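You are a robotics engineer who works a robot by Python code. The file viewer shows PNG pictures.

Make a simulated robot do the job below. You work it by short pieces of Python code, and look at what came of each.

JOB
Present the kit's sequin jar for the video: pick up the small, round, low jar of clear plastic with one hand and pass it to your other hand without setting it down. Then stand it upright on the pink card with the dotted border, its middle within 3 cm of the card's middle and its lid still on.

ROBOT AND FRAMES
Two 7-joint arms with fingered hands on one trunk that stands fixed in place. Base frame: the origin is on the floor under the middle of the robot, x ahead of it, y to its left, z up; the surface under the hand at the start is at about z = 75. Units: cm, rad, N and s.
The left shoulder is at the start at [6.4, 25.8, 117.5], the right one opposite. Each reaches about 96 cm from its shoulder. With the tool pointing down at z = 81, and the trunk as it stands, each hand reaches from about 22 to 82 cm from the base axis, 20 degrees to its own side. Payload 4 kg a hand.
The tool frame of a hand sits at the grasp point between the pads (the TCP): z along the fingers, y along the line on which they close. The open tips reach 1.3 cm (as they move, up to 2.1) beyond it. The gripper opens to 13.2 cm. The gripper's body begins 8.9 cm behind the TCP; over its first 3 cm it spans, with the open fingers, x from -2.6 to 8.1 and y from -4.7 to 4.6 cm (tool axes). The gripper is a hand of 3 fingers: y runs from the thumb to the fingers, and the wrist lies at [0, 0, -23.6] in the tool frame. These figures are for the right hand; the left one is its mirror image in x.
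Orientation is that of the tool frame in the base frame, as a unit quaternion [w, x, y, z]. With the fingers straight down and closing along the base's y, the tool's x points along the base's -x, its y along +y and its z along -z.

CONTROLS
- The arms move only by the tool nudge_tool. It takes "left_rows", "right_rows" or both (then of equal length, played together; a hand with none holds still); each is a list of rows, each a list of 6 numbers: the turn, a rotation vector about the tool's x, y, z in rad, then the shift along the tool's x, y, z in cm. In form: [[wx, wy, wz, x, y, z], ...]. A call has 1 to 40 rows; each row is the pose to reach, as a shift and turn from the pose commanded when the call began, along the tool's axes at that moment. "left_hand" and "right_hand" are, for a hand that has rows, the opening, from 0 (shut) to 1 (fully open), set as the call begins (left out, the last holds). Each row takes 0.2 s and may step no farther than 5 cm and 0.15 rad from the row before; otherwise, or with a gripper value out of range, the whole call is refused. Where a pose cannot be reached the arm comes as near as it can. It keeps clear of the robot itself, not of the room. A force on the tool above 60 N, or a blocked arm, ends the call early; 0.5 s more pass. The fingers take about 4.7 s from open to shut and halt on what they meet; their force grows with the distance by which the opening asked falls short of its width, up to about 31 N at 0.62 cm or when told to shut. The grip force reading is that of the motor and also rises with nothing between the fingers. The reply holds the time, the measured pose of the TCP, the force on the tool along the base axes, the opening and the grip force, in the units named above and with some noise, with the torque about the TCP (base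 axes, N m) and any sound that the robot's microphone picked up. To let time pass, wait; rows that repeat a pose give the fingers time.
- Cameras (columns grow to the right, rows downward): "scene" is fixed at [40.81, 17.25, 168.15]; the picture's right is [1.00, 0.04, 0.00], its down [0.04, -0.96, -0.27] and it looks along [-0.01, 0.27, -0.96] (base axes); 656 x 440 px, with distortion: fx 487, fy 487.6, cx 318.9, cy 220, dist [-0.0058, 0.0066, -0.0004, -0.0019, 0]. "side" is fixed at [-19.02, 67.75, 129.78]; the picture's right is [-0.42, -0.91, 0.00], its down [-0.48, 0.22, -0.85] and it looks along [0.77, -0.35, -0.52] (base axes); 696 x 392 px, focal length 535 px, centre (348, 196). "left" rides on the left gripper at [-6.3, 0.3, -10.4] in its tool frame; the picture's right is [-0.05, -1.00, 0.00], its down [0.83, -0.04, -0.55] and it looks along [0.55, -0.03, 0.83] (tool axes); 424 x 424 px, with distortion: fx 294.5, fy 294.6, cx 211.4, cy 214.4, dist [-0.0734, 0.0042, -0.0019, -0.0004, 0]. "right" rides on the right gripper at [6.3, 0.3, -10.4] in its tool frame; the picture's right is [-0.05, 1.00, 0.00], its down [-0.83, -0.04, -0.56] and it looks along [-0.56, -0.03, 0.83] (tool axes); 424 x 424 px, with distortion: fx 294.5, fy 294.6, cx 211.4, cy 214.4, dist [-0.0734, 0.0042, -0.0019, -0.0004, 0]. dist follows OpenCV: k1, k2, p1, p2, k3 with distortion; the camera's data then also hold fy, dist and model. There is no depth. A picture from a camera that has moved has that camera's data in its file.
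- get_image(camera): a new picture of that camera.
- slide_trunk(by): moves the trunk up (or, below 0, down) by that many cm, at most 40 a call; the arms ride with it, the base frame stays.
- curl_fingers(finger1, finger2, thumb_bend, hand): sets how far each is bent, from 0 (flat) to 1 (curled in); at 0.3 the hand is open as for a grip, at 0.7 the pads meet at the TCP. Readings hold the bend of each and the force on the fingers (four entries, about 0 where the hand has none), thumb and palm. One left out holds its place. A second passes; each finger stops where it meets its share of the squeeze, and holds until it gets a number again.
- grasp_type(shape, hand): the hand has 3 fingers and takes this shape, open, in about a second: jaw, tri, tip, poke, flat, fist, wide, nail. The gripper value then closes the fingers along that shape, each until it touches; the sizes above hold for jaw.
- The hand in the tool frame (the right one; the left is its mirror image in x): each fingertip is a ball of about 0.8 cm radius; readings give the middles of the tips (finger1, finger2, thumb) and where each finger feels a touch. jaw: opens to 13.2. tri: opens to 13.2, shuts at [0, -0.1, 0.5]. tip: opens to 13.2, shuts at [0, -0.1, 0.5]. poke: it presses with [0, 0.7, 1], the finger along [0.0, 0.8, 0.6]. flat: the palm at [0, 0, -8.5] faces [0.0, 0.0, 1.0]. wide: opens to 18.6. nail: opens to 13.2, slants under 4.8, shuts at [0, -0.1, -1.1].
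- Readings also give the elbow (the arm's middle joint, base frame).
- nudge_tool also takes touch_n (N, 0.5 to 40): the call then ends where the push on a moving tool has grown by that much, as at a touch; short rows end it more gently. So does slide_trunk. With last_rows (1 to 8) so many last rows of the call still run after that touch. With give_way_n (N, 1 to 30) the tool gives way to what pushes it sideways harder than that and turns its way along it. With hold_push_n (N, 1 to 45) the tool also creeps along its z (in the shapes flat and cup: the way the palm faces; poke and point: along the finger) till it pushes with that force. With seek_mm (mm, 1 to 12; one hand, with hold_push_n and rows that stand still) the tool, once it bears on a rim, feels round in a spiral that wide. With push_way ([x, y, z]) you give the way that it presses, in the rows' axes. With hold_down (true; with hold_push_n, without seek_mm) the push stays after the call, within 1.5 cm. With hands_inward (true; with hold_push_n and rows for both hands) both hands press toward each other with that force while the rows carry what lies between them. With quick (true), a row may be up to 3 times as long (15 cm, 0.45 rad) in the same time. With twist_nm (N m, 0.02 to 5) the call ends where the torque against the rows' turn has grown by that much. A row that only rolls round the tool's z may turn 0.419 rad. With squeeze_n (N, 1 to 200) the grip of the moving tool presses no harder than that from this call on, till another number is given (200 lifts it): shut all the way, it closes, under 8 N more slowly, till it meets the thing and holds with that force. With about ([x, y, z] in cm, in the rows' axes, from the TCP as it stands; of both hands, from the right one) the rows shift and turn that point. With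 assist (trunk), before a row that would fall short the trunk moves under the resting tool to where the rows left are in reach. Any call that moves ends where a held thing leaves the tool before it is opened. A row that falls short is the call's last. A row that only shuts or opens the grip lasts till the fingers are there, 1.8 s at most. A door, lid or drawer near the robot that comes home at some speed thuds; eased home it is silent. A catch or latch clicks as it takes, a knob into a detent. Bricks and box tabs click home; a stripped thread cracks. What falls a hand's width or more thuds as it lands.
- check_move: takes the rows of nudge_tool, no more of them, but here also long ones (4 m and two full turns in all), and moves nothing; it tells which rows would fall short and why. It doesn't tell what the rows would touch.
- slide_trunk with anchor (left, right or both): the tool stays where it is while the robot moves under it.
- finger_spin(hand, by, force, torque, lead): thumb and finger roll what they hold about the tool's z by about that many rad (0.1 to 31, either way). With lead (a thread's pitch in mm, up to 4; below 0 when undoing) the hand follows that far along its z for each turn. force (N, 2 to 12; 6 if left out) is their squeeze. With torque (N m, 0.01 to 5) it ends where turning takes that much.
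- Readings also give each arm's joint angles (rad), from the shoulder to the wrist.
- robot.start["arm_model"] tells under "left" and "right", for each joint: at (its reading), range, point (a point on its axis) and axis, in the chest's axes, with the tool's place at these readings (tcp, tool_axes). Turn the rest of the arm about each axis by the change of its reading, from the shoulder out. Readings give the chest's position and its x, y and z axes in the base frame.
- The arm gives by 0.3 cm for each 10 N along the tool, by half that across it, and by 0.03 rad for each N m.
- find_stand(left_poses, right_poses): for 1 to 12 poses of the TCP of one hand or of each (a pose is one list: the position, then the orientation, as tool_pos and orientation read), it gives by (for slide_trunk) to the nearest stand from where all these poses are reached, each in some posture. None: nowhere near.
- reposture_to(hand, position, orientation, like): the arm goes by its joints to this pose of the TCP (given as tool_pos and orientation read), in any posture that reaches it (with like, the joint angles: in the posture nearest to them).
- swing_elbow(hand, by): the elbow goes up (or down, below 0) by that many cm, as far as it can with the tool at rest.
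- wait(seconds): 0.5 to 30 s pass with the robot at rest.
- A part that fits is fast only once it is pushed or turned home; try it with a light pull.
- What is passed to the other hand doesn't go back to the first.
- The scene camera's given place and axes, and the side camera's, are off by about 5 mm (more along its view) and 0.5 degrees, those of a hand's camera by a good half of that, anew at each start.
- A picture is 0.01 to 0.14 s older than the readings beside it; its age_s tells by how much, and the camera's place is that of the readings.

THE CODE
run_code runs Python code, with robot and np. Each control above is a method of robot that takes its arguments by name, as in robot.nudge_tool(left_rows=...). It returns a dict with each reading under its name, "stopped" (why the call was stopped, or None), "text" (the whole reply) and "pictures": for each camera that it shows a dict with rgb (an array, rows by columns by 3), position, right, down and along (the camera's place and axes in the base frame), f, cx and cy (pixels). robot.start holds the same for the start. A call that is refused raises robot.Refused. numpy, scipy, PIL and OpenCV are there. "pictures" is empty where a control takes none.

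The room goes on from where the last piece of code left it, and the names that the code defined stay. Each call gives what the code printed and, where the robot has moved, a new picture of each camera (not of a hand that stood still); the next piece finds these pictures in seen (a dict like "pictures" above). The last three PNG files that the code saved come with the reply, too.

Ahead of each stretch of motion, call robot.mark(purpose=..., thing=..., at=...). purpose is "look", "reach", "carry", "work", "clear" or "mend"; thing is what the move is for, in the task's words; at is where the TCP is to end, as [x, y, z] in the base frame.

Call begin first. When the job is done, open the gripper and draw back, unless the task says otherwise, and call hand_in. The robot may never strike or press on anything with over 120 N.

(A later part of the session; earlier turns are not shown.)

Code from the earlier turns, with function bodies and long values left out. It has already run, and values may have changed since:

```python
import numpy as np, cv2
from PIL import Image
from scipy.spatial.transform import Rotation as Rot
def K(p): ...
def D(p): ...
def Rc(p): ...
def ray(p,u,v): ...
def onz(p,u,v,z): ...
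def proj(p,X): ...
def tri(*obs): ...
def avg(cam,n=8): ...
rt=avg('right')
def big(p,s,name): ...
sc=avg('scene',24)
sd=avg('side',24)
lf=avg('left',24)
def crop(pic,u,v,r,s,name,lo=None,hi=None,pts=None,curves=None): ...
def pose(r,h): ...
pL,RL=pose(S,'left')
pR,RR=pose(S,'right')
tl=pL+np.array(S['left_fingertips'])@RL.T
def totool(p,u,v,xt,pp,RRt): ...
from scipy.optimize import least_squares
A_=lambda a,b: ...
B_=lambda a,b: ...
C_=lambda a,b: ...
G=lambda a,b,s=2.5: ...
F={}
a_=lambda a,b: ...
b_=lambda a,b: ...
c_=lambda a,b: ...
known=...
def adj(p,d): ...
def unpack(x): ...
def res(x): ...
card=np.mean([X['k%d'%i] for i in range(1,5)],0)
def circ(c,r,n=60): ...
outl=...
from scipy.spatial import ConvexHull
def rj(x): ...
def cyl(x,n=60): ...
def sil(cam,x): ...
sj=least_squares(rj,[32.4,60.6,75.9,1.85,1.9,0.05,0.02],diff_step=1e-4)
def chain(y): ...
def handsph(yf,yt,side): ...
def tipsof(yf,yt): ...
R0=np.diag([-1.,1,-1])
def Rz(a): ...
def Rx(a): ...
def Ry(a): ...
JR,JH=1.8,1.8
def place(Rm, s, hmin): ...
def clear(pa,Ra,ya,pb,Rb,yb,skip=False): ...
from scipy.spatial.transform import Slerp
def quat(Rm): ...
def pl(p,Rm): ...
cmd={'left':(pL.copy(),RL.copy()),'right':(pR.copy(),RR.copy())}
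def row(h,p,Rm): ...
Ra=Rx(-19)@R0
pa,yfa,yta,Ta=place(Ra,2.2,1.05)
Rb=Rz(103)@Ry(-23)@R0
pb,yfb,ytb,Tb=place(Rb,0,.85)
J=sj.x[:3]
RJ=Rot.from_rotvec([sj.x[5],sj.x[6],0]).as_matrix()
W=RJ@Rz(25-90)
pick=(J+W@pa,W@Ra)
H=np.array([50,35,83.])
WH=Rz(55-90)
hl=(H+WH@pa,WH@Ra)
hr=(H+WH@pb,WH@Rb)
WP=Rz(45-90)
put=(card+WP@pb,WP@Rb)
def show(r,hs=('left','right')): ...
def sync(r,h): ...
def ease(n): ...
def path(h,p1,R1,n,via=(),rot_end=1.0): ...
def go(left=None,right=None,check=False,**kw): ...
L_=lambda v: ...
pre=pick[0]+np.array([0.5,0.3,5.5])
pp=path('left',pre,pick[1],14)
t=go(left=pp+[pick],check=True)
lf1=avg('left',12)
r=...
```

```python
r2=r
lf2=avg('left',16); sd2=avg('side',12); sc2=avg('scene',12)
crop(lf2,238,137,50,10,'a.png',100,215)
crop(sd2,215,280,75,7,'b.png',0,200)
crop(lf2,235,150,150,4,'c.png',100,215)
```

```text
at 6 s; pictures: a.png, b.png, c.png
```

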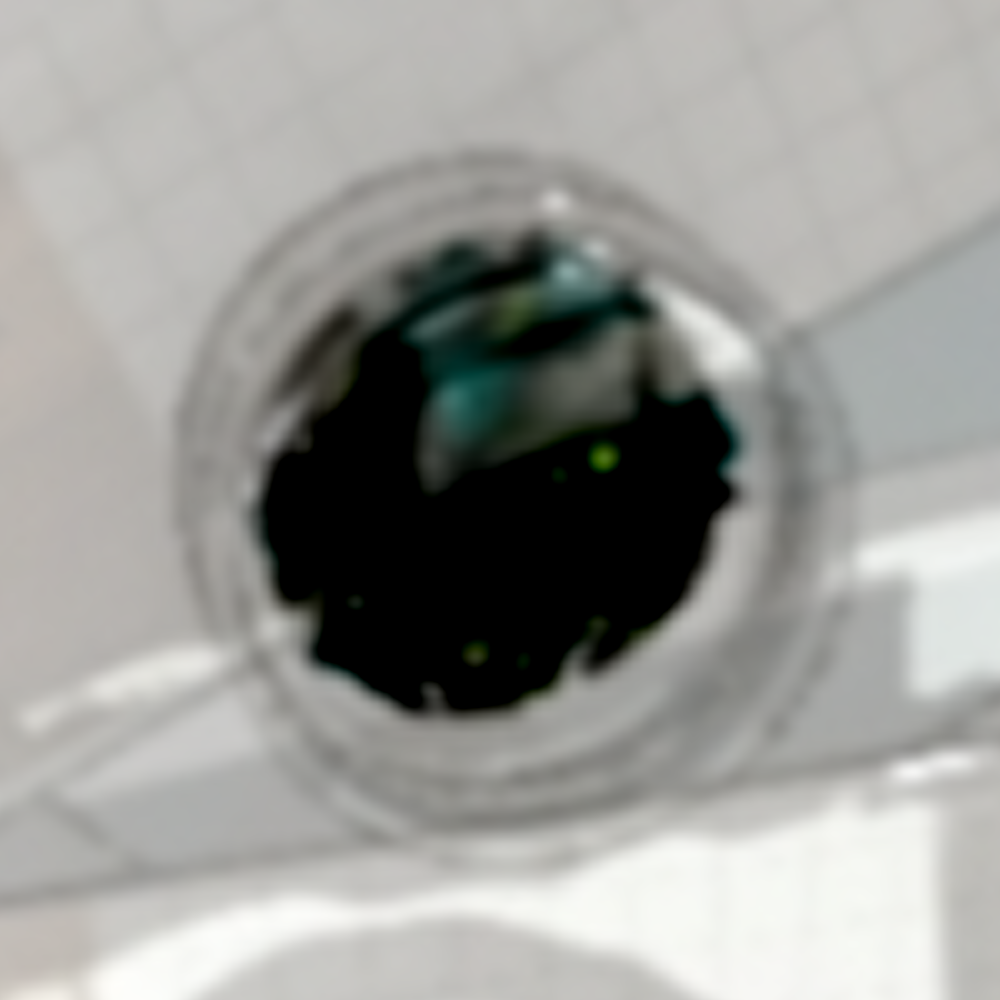

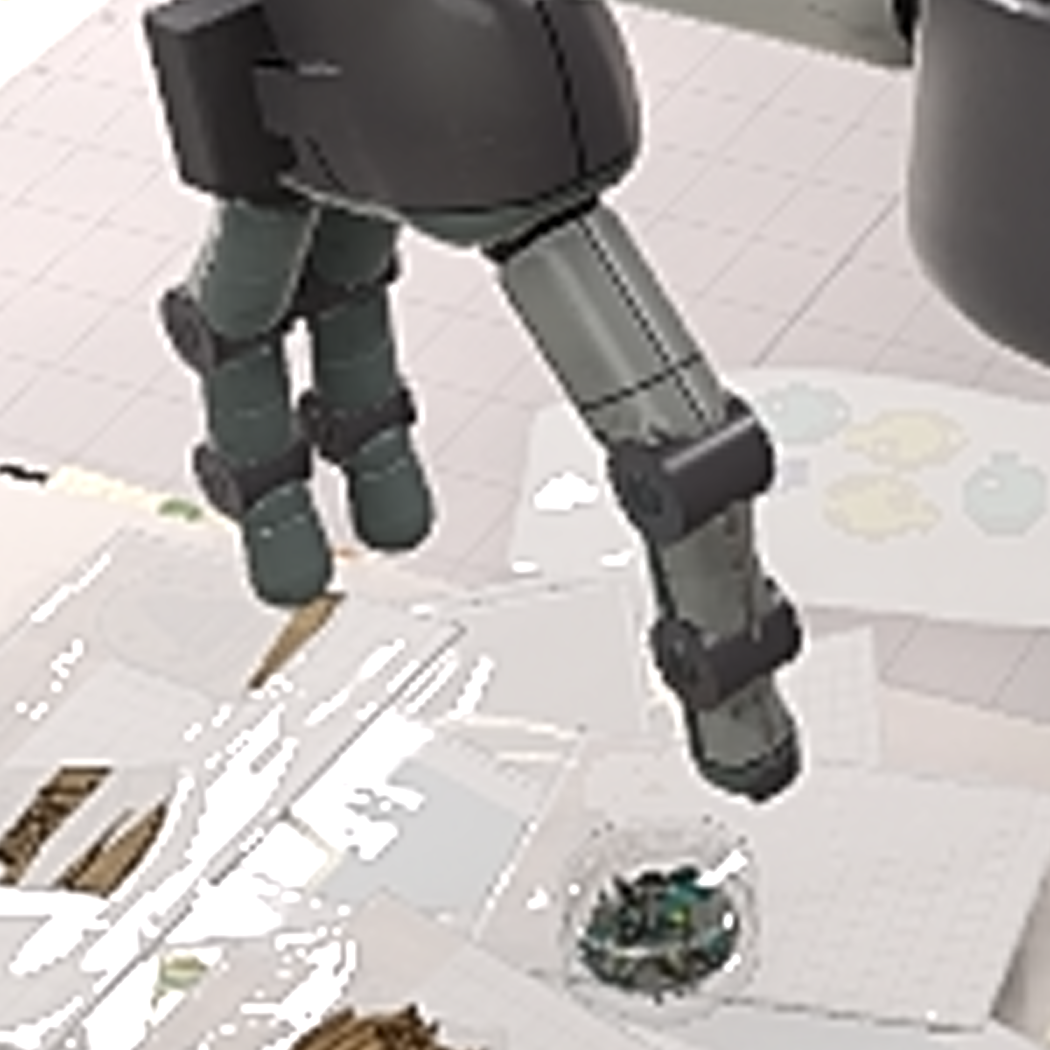

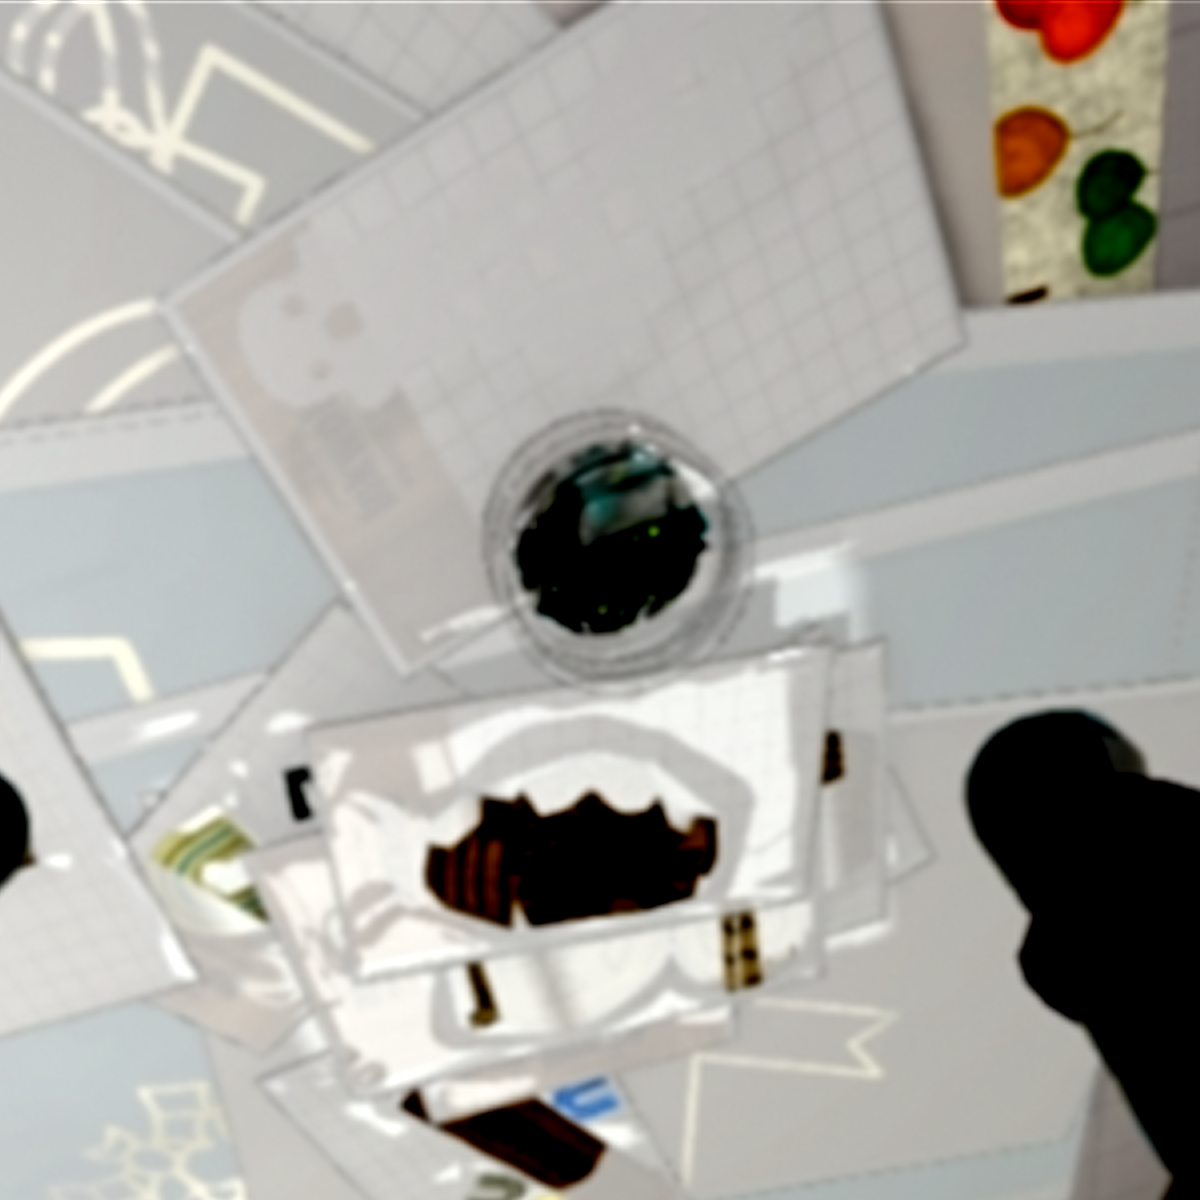

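```python
uv=proj(lf1,J+[0,0,.8])[0];print(uv)
u1,v1=np.round(uv)
crop(lf1,u1,v1,35,14,'a.png',110,210)
crop(lf1,u1,v1,120,5,'b.png',100,215)
p2,R2=pose(r2,'left'); tl2=p2+np.array(r2['left_fingertips'])@R2.T
def ballpts(cam,c,r=.8,n=40):
    d=np.array(c)-cam['position'];L=np.linalg.norm(d);d/=L;a=np.cross(d,cam['right']);a/=np.linalg.norm(a);b=np.cross(d,a);t=np.linspace(0,2*np.pi,n,endpoint=False)
    return proj(cam,c+r/np.sqrt(1-r*r/L/L)*(np.outer(np.cos(t),a)+np.outer(np.sin(t),b)))
pts=np.vstack([ballpts(lf2,c) for c in tl2])
pts0=np.vstack([ballpts(lf,c) for c in tl])
Image.fromarray(np.vstack([np.hstack([crop(lf2,60,185,55,5.5,None,0,170,pts),crop(lf2,360,215,55,5.5,None,0,170,pts)]),np.hstack([crop(lf,40,185,55,5.5,None,0,170,pts0),crop(lf,380,215,55,5.5,None,0,170,pts0)])])).save('c.png')
```

```text
[146.42 198.71]
at 6 s; pictures: a.png, b.png, c.png
```

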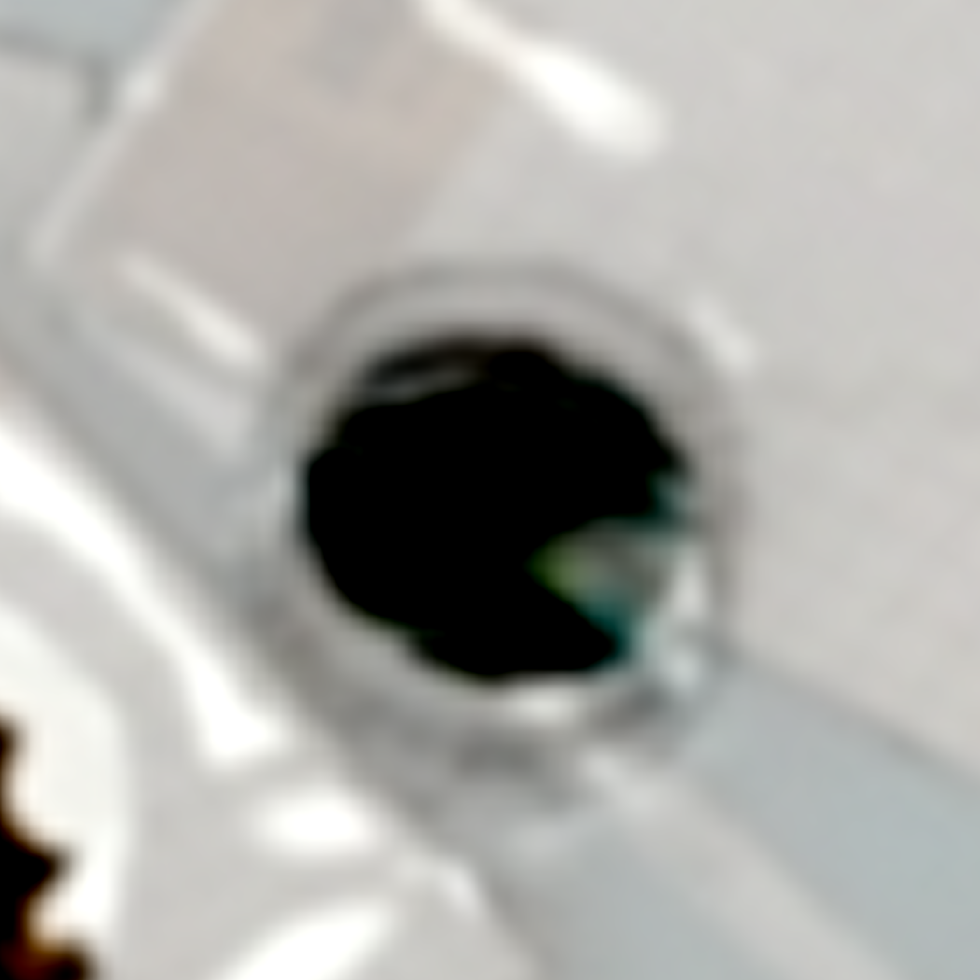

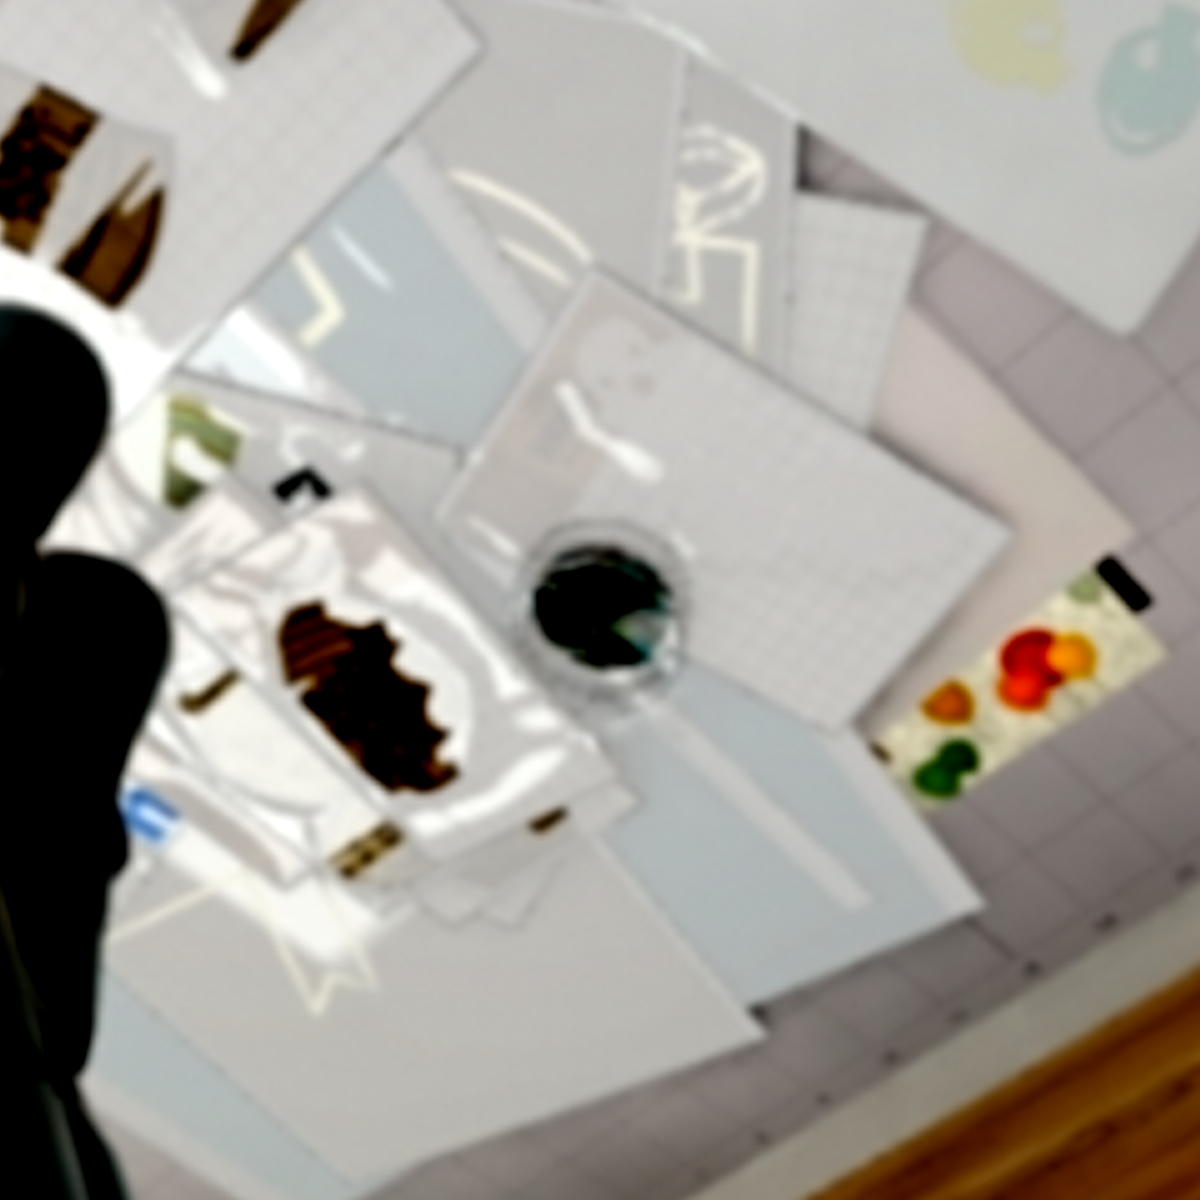

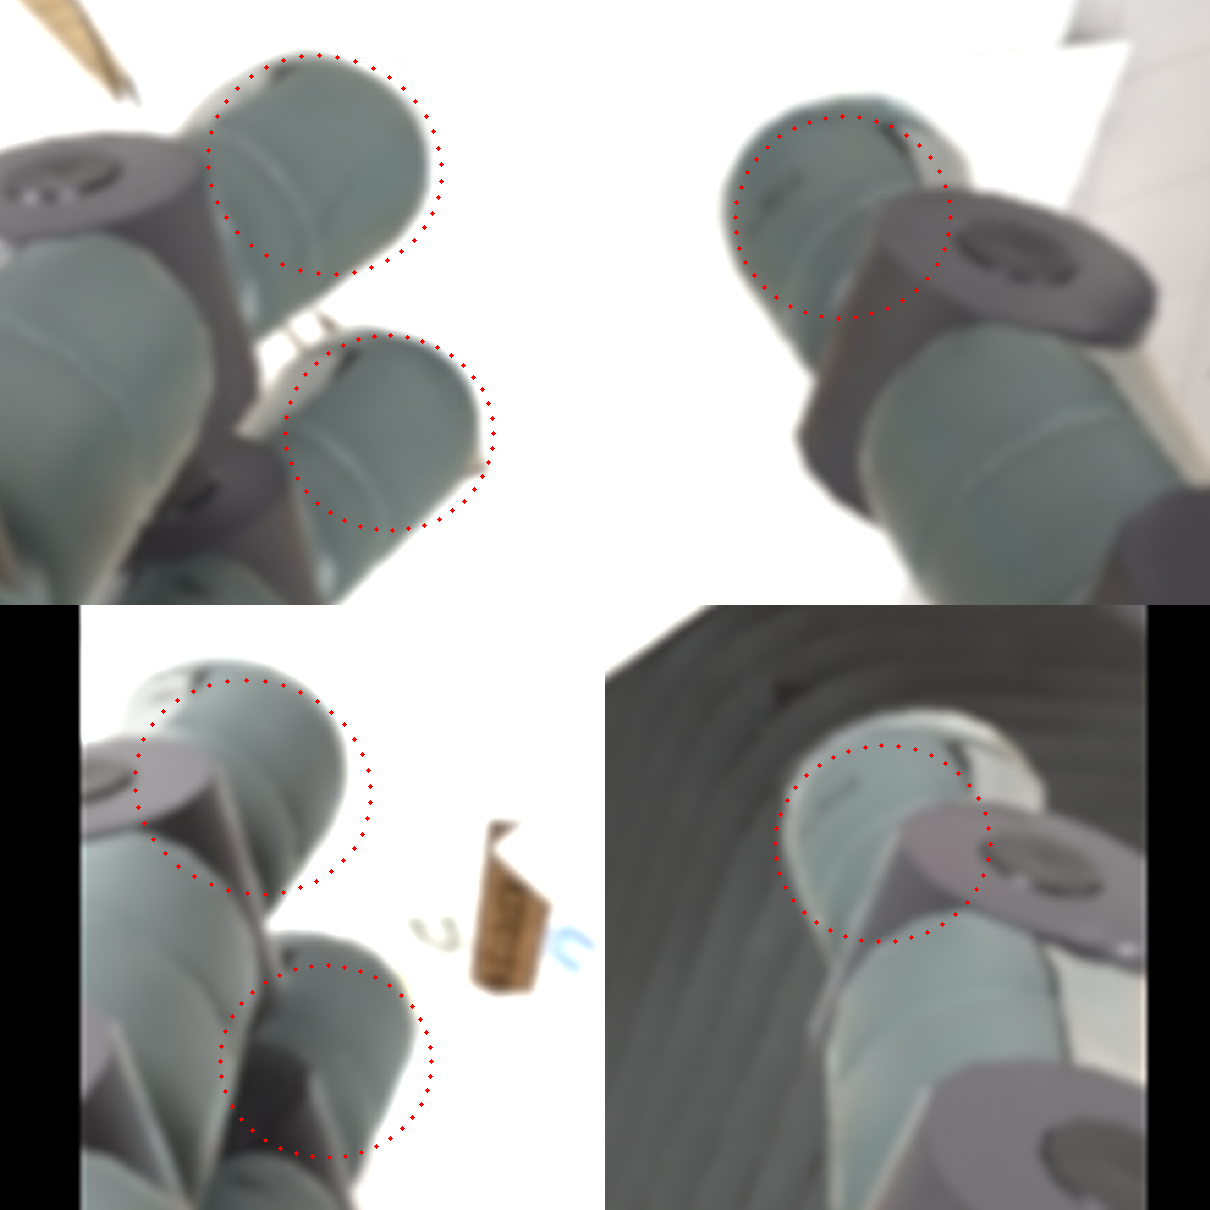

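```python
D1=lambda a,b:(26+a/5,79+b/5); D2=lambda a,b:(85+a/4,b/4)
F['bagc']={'sd':A_(590,882)}; F['cc3'].pop('sc',None); F.pop('brown',None)
for n,v in dict(bar=(1124,584),ye=(1072,657),cc1=(1014,534),cc2=(834,738),blue=(985,907),bs1=(1130,337),cc3=(593,262),cc4=(438,518),bagA=(358,487),bag2c=(638,800),Lc=(337,315),Zc=(753,244),blk=(308,474),c1=(385,620),c2=(431,682),c3=(451,732),g1=(960,756),g2=(935,780),**{'or':(948,703)}).items(): F.setdefault(n,{})['lf1']=D1(*v)
for n,v in dict(cc2=(968,343),cc3=(158,305),cc4=(405,677),bagA=(303,731),bagc=(832,643),bag2c=(885,643),Lc=(125,650),Zc=(212,55),blk=(294,776),c1=(523,793),c2=(592,790),c3=(658,800),g1=(1110,182),g2=(1118,235),**{'or':(1028,152)}).items(): F.setdefault(n,{})['lf2']=D2(*v)
F['blue']['lf2']=(418,70.5)
for n,v in dict(bag2c=(632,942),Zc=(587,475),c1=(274,795),c2=(350,835),c3=(376,886),g1=(1006,823),g2=(995,858)).items(): F[n]['sd']=A_(*v)
F['Lc'].update(lf=B_(320,447),sc=C_(712,328));F['Zc'].update(lf=B_(630,394),sc=C_(752,616))
cams0={'sd':sd,'sc':sc,'lf':lf,'rt':rt,'lf1':lf1,'lf2':lf2}; cn=list(cams0); names=list(F)
known2=known+[('sd',tl2[1],(140+291/7,205+566/7)),('sd',tl2[0],(140+392/7,205+512/7))]
X0=np.array([tri(*[(cams0[c],*uv) for c,uv in F[n].items()])[0] for n in names])
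def unpack(x): return {c:adj(cams0[c],x[6*i:6*i+6]) for i,c in enumerate(cn)},dict(zip(names,x[36:].reshape(-1,3)))
obs={c:([i for i,n in enumerate(names) if c in F[n]],np.array([F[n][c] for n in names if c in F[n]])) for c in cn}
tipuv=proj(lf2,tl2)+np.array([[-2,-.7],[-2.2,-.7],[-1.5,-2.5]])
def res(x):
    cs,X=unpack(x); r=[]; XX=x[36:].reshape(-1,3)
    for c,(ii,uv) in obs.items(): r+=list(((proj(cs[c],XX[ii])-uv)/0.5).ravel())
    for c,Xk,uv in known2: r+=list((proj(cs[c],Xk)[0]-uv)/0.8)
    r+=list(((proj(cs['lf2'],tl2)-tipuv)/1.5).ravel())
    for i,c in enumerate(cn):
        k=1 if i<2 else .55
        r+=list(x[6*i:6*i+3]/(0.006*k))+list(x[6*i+3:6*i+6]/(0.4*k))
    for n in ['k2','k3','k4']: r.append((X[n][2]-X['k1'][2])/0.03)
    for n in ['m2','m3']: r.append((X[n][2]-X['m1'][2])/0.05)
    for n in ['star','heart','m1']: r.append((X[n][2]-X['k1'][2]-0.15)/0.12)
    return np.array(r)
sol=least_squares(res,np.r_[np.zeros(36),X0.ravel()],loss='soft_l1',x_scale='jac')
cs,X=unpack(sol.x)
print(sol.cost); print(sol.x[:36].reshape(-1,6)*[57.3,57.3,57.3,1,1,1])
for n in names: print(n,X[n],{c:float(np.round(np.linalg.norm(proj(cs[c],X[n])[0]-uv),1)) for c,uv in F[n].items()})
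card=np.mean([X['k%d'%i] for i in range(1,5)],0); print(card)
outl['lf2']=[(188+a/10,87+b/10) for a,b in [(175,450),(195,330),(255,235),(350,175),(480,150),(600,170),(700,225),(800,330),(845,420),(858,500),(845,610),(800,705),(720,795),(620,850),(510,866),(400,848),(310,785),(240,680),(190,570)]]
outl['lf1']=[(111+a/14,164+b/14) for a,b in [(258,430),(290,350),(370,290),(490,262),(600,280),(680,335),(735,430),(742,520),(732,630),(680,745),(600,800),(500,822),(410,800)]]
def rj(x):
    r=[]
    for c,o in outl.items():
        _,E=sil(cs[c],x); r+=list((np.array(o)@E[:,:2].T+E[:,2]).max(1)-0.2)
    return r
sj=least_squares(rj,[32.4,60.6,75.9,1.85,1.9,0.05,0.02],diff_step=1e-4); print(sj.x,np.degrees(sj.x[5:]),np.std(sj.fun))
s0=least_squares(lambda x:rj(np.r_[x,0,0]),[32.4,60.6,75.9,1.85,1.9],diff_step=1e-4); print(s0.x,np.std(s0.fun))
Image.fromarray(np.vstack([np.hstack([crop(sd,235,337,25,10,None,60,210,sil(cs['sd'],x)[0]),crop(lf1,146,199,25,10,None,90,200,sil(cs['lf1'],x)[0]),crop(lf2,238,137,50,5,None,40,200,sil(cs['lf2'],x)[0])]) for x in (sj.x,np.r_[s0.x,0,0])])).save('a.png')
for n,(a,b),xt in [('tPIP',(642,491),1.0),('tDIP',(676,664),.95),('fPIP',(185,335),2.15),('fDIP',(215,478),2.1)]:
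    print(n,totool(cs['sd'],140+a/7,205+b/7,xt,p2,R2))
print('DIP',totool(cs['lf2'],5+62/5.5,130+180/5.5,-2.15,p2,R2),totool(cs['lf2'],305+(1017-605)/5.5,160+252/5.5,-1,p2,R2))
```

```text
46.999761666543066
[[-0.    0.15 -0.    0.18 -0.02 -0.32]
 [ 0.   -0.06  0.46 -0.09  0.34  0.09]
 [-0.05  0.05  0.06 -0.22 -0.11 -0.06]
 [ 0.11 -0.04 -0.05 -0.15  0.21  0.55]
 [-0.03 -0.01  0.13  0.05 -0.1  -0.07]
 [ 0.06 -0.   -0.16 -0.13  0.05 -0.07]]
bar [32.66 49.4  75.27] {'sd': 0.2, 'lf': 0.2, 'sc': 0.4, 'lf1': 0.3}
or [29.29 53.04 75.29] {'sd': 0.2, 'lf': 0.1, 'sc': 0.2, 'lf1': 0.4, 'lf2': 0.1}
ye [30.72 50.33 75.3 ] {'sd': 0.3, 'lf': 0.3, 'sc': 0.3, 'lf1': 0.2}
teal [43.15 50.24 75.55] {'sd': 0.1, 'lf': 0.1, 'sc': 0.1}
purp [46.23 55.4  75.54] {'sd': 0.1, 'lf': 0.2, 'sc': 0.3}
cc1 [33.93 51.94 75.5 ] {'sd': 0.2, 'lf': 0.3, 'sc': 0.1, 'lf1': 0.1}
cc2 [28.65 55.59 75.85] {'sd': 0.4, 'lf': 0.7, 'sc': 0.6, 'lf1': 0.4, 'lf2': 0.2}
blue [23.47 51.79 75.69] {'sd': 0.9, 'lf': 0.1, 'sc': 0.3, 'lf1': 0.4, 'lf2': 0.0}
bs1 [38.43 50.07 75.57] {'sd': 0.2, 'lf': 0.1, 'sc': 0.2, 'lf1': 0.2}
bs2 [44.66 46.76 75.37] {'sd': 0.2, 'lf': 0.1, 'sc': 0.2}
cc3 [39.44 60.48 75.71] {'sd': 0.4, 'lf': 0.3, 'lf1': 0.4, 'lf2': 0.3}
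cone [30.03 65.81 77.12] {'sd': 0.4, 'lf': 0.5, 'sc': 0.4}
bagc [28.19 60.37 76.92] {'sd': 0.0, 'lf2': 0.0}
seq [32.43 60.56 76.91] {'sd': 0.1, 'lf': 0.1, 'sc': 0.3}
m1 [42.88 27.66 75.16] {'sd': 0.1, 'sc': 0.6, 'lf': 0.2}
m2 [76.57 61.67 75.17] {'sd': 0.4, 'sc': 0.3}
m3 [-1.97 72.36 75.17] {'sc': 0.2, 'lf': 0.2}
star [71.69 73.16 75.07] {'sd': 0.1, 'sc': 0.1}
heart [76.06 68.23 75.06] {'sd': 0.2, 'sc': 0.2}
k1 [58.59 25.32 74.94] {'sc': 0.4, 'sd': 0.1, 'rt': 0.2}
k2 [64.78 22.96 74.94] {'sc': 0.2, 'sd': 0.1, 'rt': 0.1}
k3 [68.91 33.97 74.94] {'sc': 0.1, 'sd': 0.1}
k4 [62.69 36.34 74.94] {'sc': 0.0, 'sd': 0.1}
btn [95.2  22.11 76.78] {'sc': 0.2, 'sd': 0.2, 'rt': 0.3}
cc4 [34.23 63.84 76.64] {'lf1': 0.6, 'lf2': 0.3}
bagA [35.62 64.71 77.93] {'lf1': 1.1, 'lf2': 0.5}
bag2c [27.   60.07 76.48] {'lf1': 0.5, 'lf2': 0.1, 'sd': 0.7}
Lc [38.25 65.47 75.96] {'lf1': 0.2, 'lf2': 0.2, 'lf': 0.3, 'sc': 1.3}
Zc [39.88 57.43 75.58] {'lf1': 0.1, 'lf2': 0.1, 'sd': 0.3, 'lf': 0.1, 'sc': 0.4}
blk [35.04 66.38 76.43] {'lf1': 0.2, 'lf2': 0.1}
c1 [32.09 64.95 77.26] {'lf1': 0.7, 'lf2': 6.8, 'sd': 1.4}
c2 [30.68 64.18 77.36] {'lf1': 0.2, 'lf2': 0.3, 'sd': 1.2}
c3 [29.41 63.96 77.27] {'lf1': 0.5, 'lf2': 0.6, 'sd': 0.7}
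g1 [27.81 52.67 75.27] {'lf1': 0.1, 'lf2': 0.1, 'sd': 0.3}
g2 [27.12 53.16 75.28] {'lf1': 0.6, 'lf2': 0.3, 'sd': 0.3}
[63.74 29.65 74.94]
[32.47 60.54 76.29  1.82  1.9   0.07  0.03] [4.08 1.94] 0.5535981655132199
[32.49 60.48 76.33  1.82  1.84] 0.6139472878432938
tPIP [ 1.   -5.97 -4.91]
tDIP [ 0.95 -5.89 -1.47]
fPIP [ 2.15  5.88 -4.91]
fDIP [ 2.1   6.19 -1.75]
DIP [-2.15  6.28 -1.79] [-1.   -6.1  -1.63]
at 6 s; pictures: a.png
```

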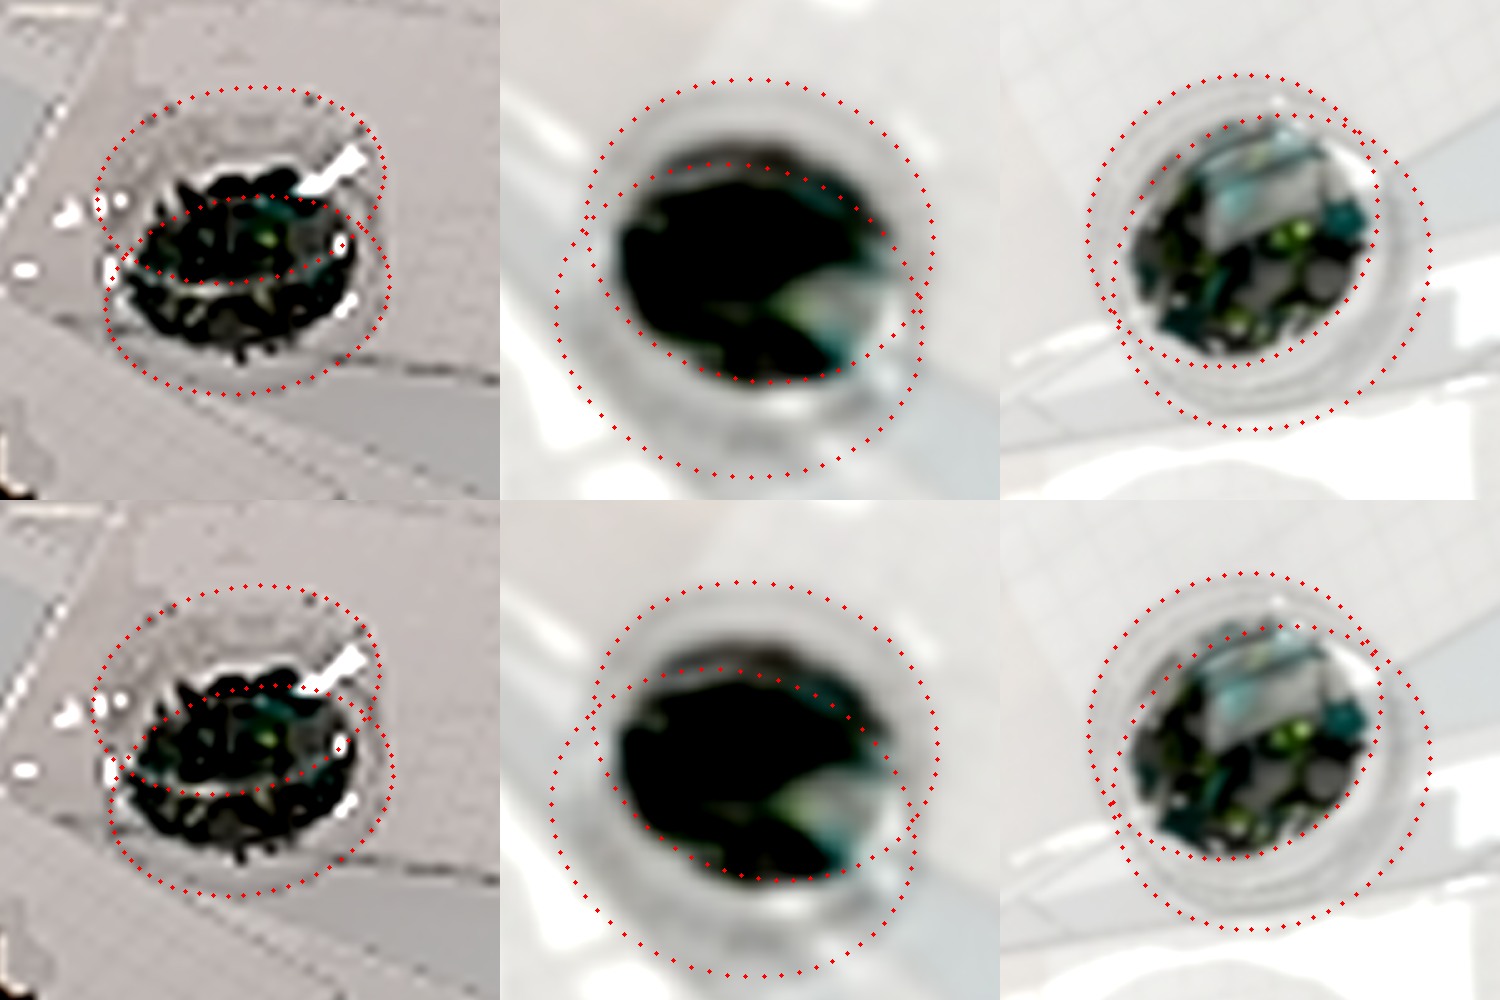

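```python
J=np.array([32.47,60.54,76.3]); RJ=Rot.from_rotvec([0.075,0.04,0]).as_matrix(); JR,JH=1.82,1.88
print('box',totool(cs['sd'],155+550/7,-10+243/7,3.8,pL,RL))
robot.mark(purpose='reach',thing='sequin jar',at=[35,61.7,77.6])
r=robot.curl_fingers(finger1=0.725,finger2=0.725,thumb_bend=0.38,hand='left'); show(r,['left'])
r3=r; lf3=avg('left',8); sd3=avg('side',8)
big(lf3,2.5,'a.png'); crop(sd3,215,280,75,7,'b.png',0,200)
```

```text
box [  3.8    0.12 -10.34]
t 7.3 stopped None
{'tool_pos': [34.97, 61.7, 83.32], 'orientation': [-0.071, 0.531, 0.843, -0.053], 'contact_force': [0.2, -0.6, -0.4], 'mean force': [-0.1, 0.05, -0.25], 'ft_torque': [0.01, 0.0, 0.01], 'opening': 9.37, 'finger_force': 0.1, 'shape': 'fingers', 'bend': [0.47, 0.47, 0.4], 'finger forces': [0.0, 0.1, 0.0, 0.1, 0.0, 0.0], 'fingertips': [[-1.19, 4.5, 0.69], [1.19, 4.51, 0.67], [-0.07, -6.4, 0.44]], 'joint angles': [1.086, 2.142, -1.016, 1.806, -1.234, 1.47, -2.953], 'elbow': [3.13, 55.72, 115.94]}
at 7 s; pictures: scene, left, side, a.png, b.png
```

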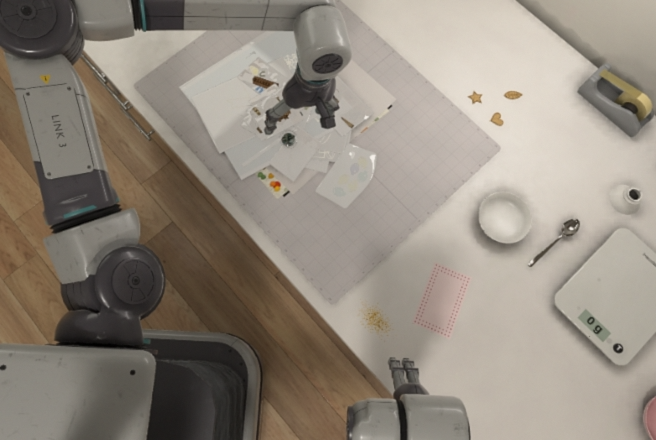

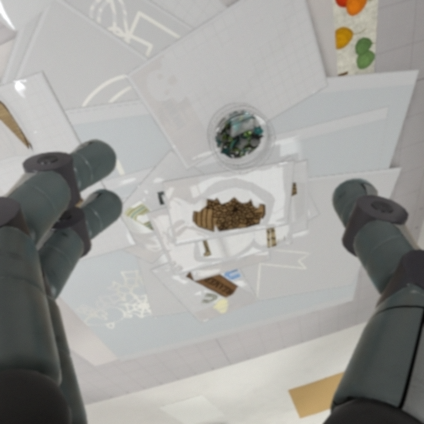

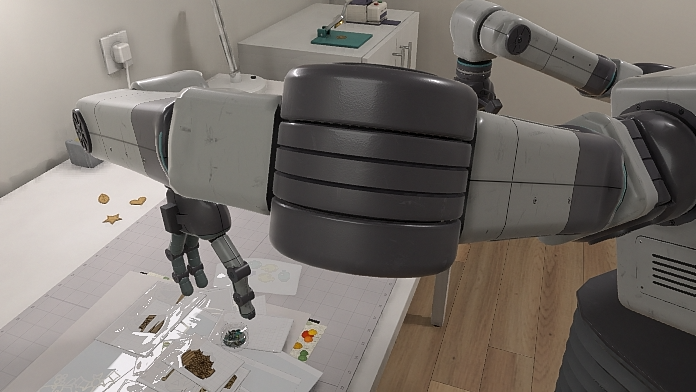

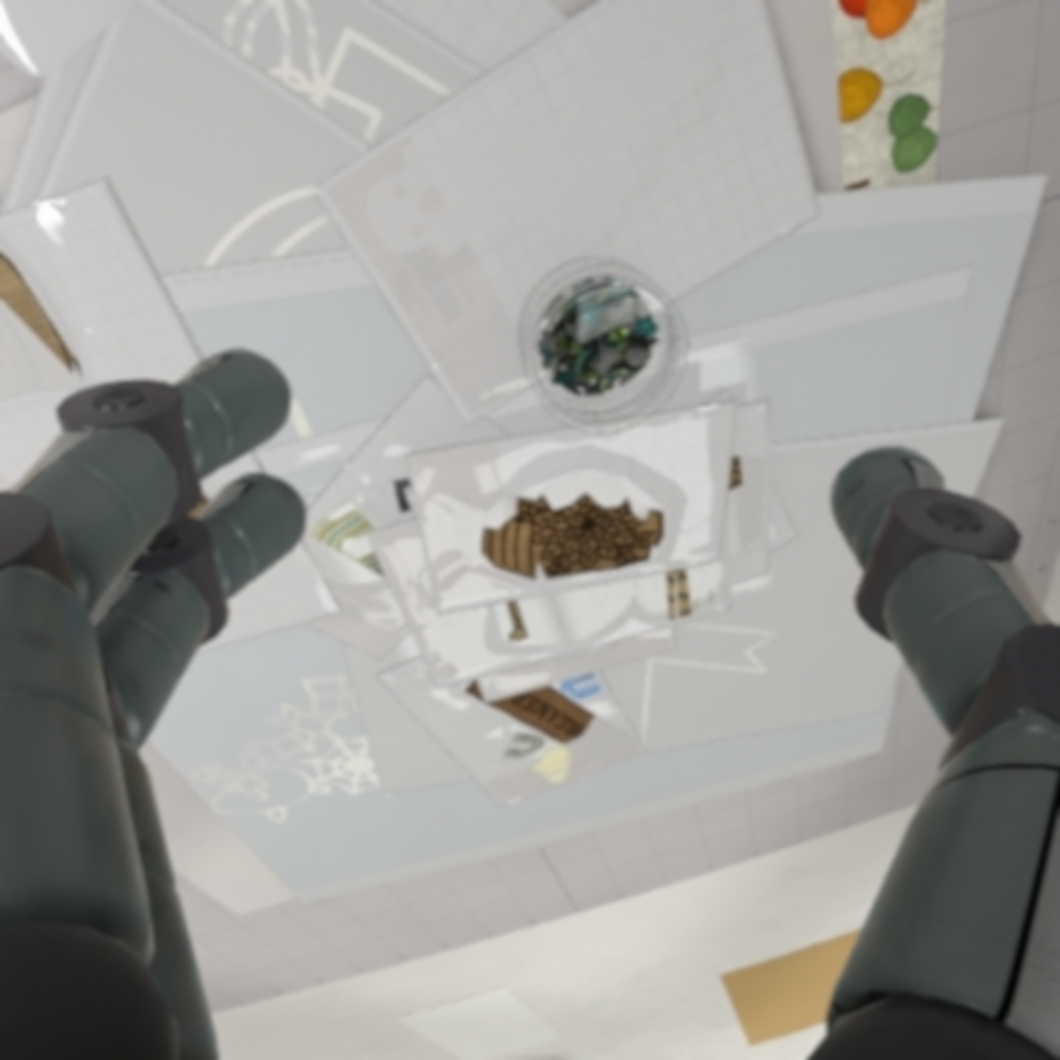

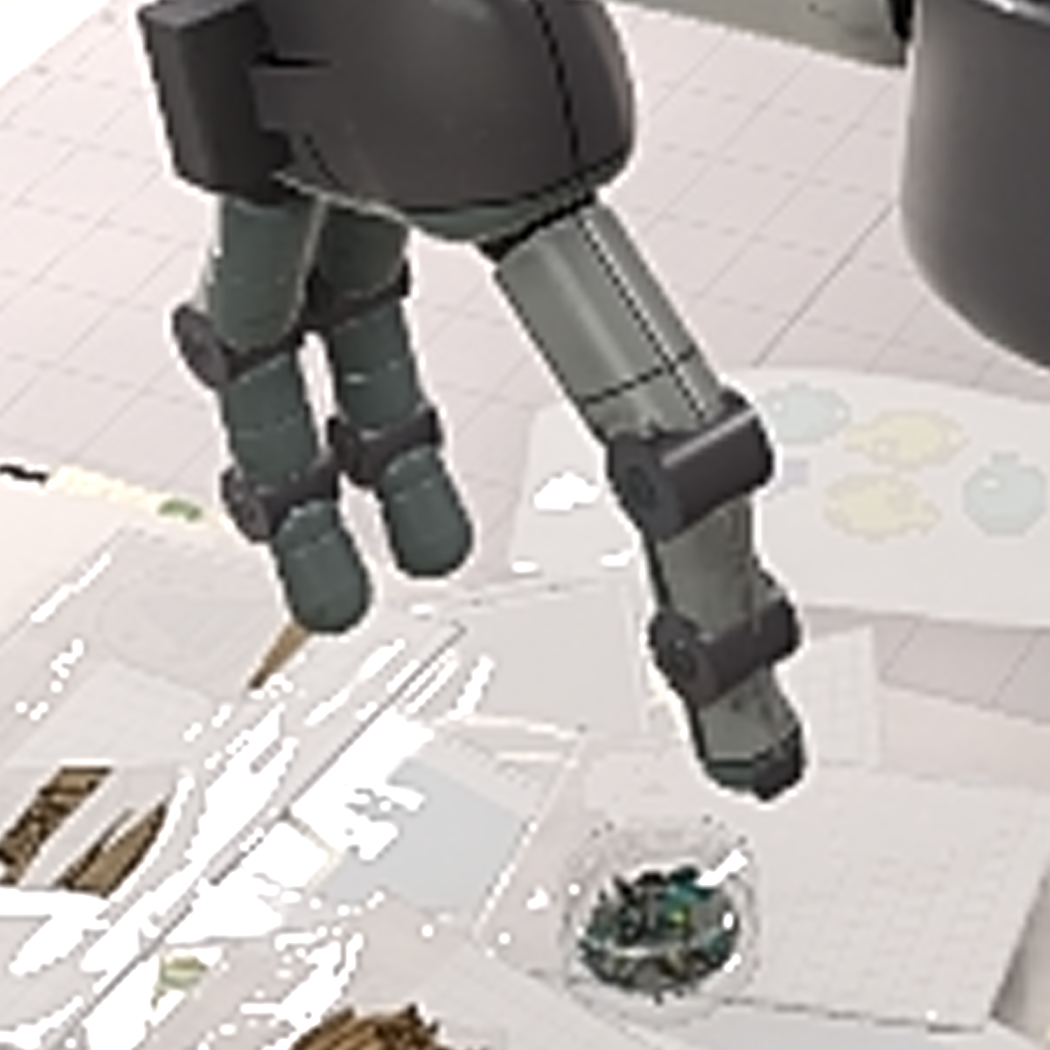

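```python
PHI=27
W=RJ@Rz(PHI-90); Ra=Rx(-17)@R0
g=np.array([0,-2.8,0.3])
p=J+W@np.array([0,0,1.35])-W@Ra@g+[0,0,3.6]
print(p)
pp=path('left',p,W@Ra,15); t=go(left=pp,check=True);print(t)
if 'every row' in t:
    r=go(left=pp); show(r,['left'])
```

```text
[34.97 61.73 80.71]
every row is in reach
left fingertips at the last pose, as now bent (base frame): [[39.1, 62.7, 78.6], [38.0, 64.8, 78.8], [29.5, 58.9, 82.1]]
t 10.8 stopped None
{'tool_pos': [34.96, 61.73, 80.73], 'orientation': [-0.117, 0.512, 0.845, -0.102], 'contact_force': [0.0, -0.1, -0.2], 'ft_torque': [0.0, 0.04, 0.0], 'opening': 6.16, 'finger_force': 0.0, 'shape': 'fingers', 'bend': [0.7, 0.7, 0.39], 'finger forces': [0.1, 0.0, 0.0, 0.1, 0.0, 0.1], 'fingertips': [[-1.13, 1.01, 0.4], [1.18, 0.99, 0.34], [-0.08, -6.62, 0.34]], 'joint angles': [0.984, 2.032, -0.972, 1.717, -1.255, 1.559, -2.906], 'elbow': [6.25, 57.56, 114.37]}
at 11 s; pictures: scene, left, side
```

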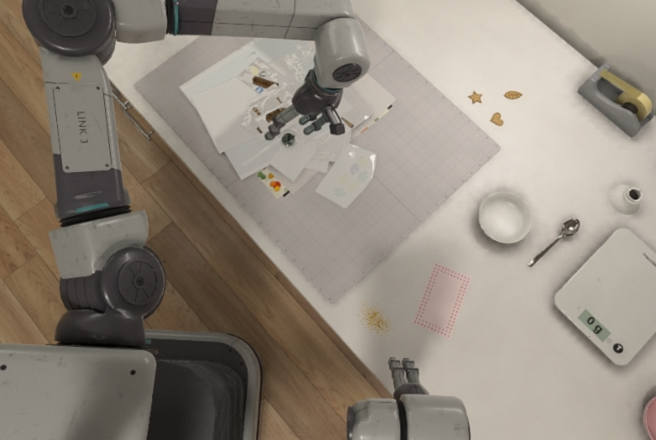

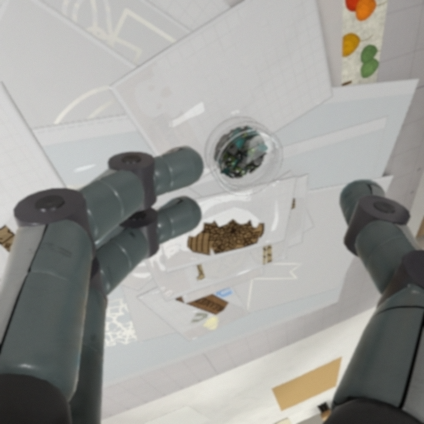

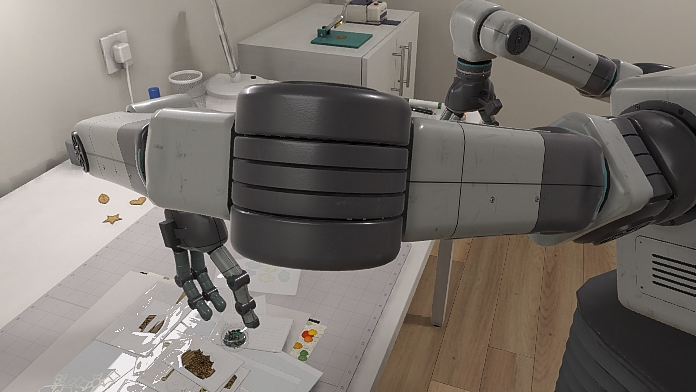

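```python
r=robot.get_image(camera='left'); print(r['text'])
lf4=avg('left',16); sd4=avg('side',12)
print(go(left=[cmd['left']],check=True))
p4,R4=cmd['left']
print(p4+np.array([[-1.13, 1.01, 0.4], [1.18, 0.99, 0.34], [-0.08, -6.62, 0.34]])@R4.T)
big(lf4,2.5,'a.png'); crop(sd4,215,290,70,7,'b.png',0,200); crop(lf4,243,153,55,9,'c.png',90,215)
```

```text
taken
every row is in reach
left fingertips at the last pose, as now bent (base frame): [[36.1, 61.1, 79.9], [35.1, 63.2, 80.1], [29.3, 58.7, 82.2]]
[[36.21 61.17 79.94]
 [35.16 63.21 80.2 ]
 [29.34 58.62 82.32]]
at 11 s; pictures: scene, side, a.png, b.png, c.png
```

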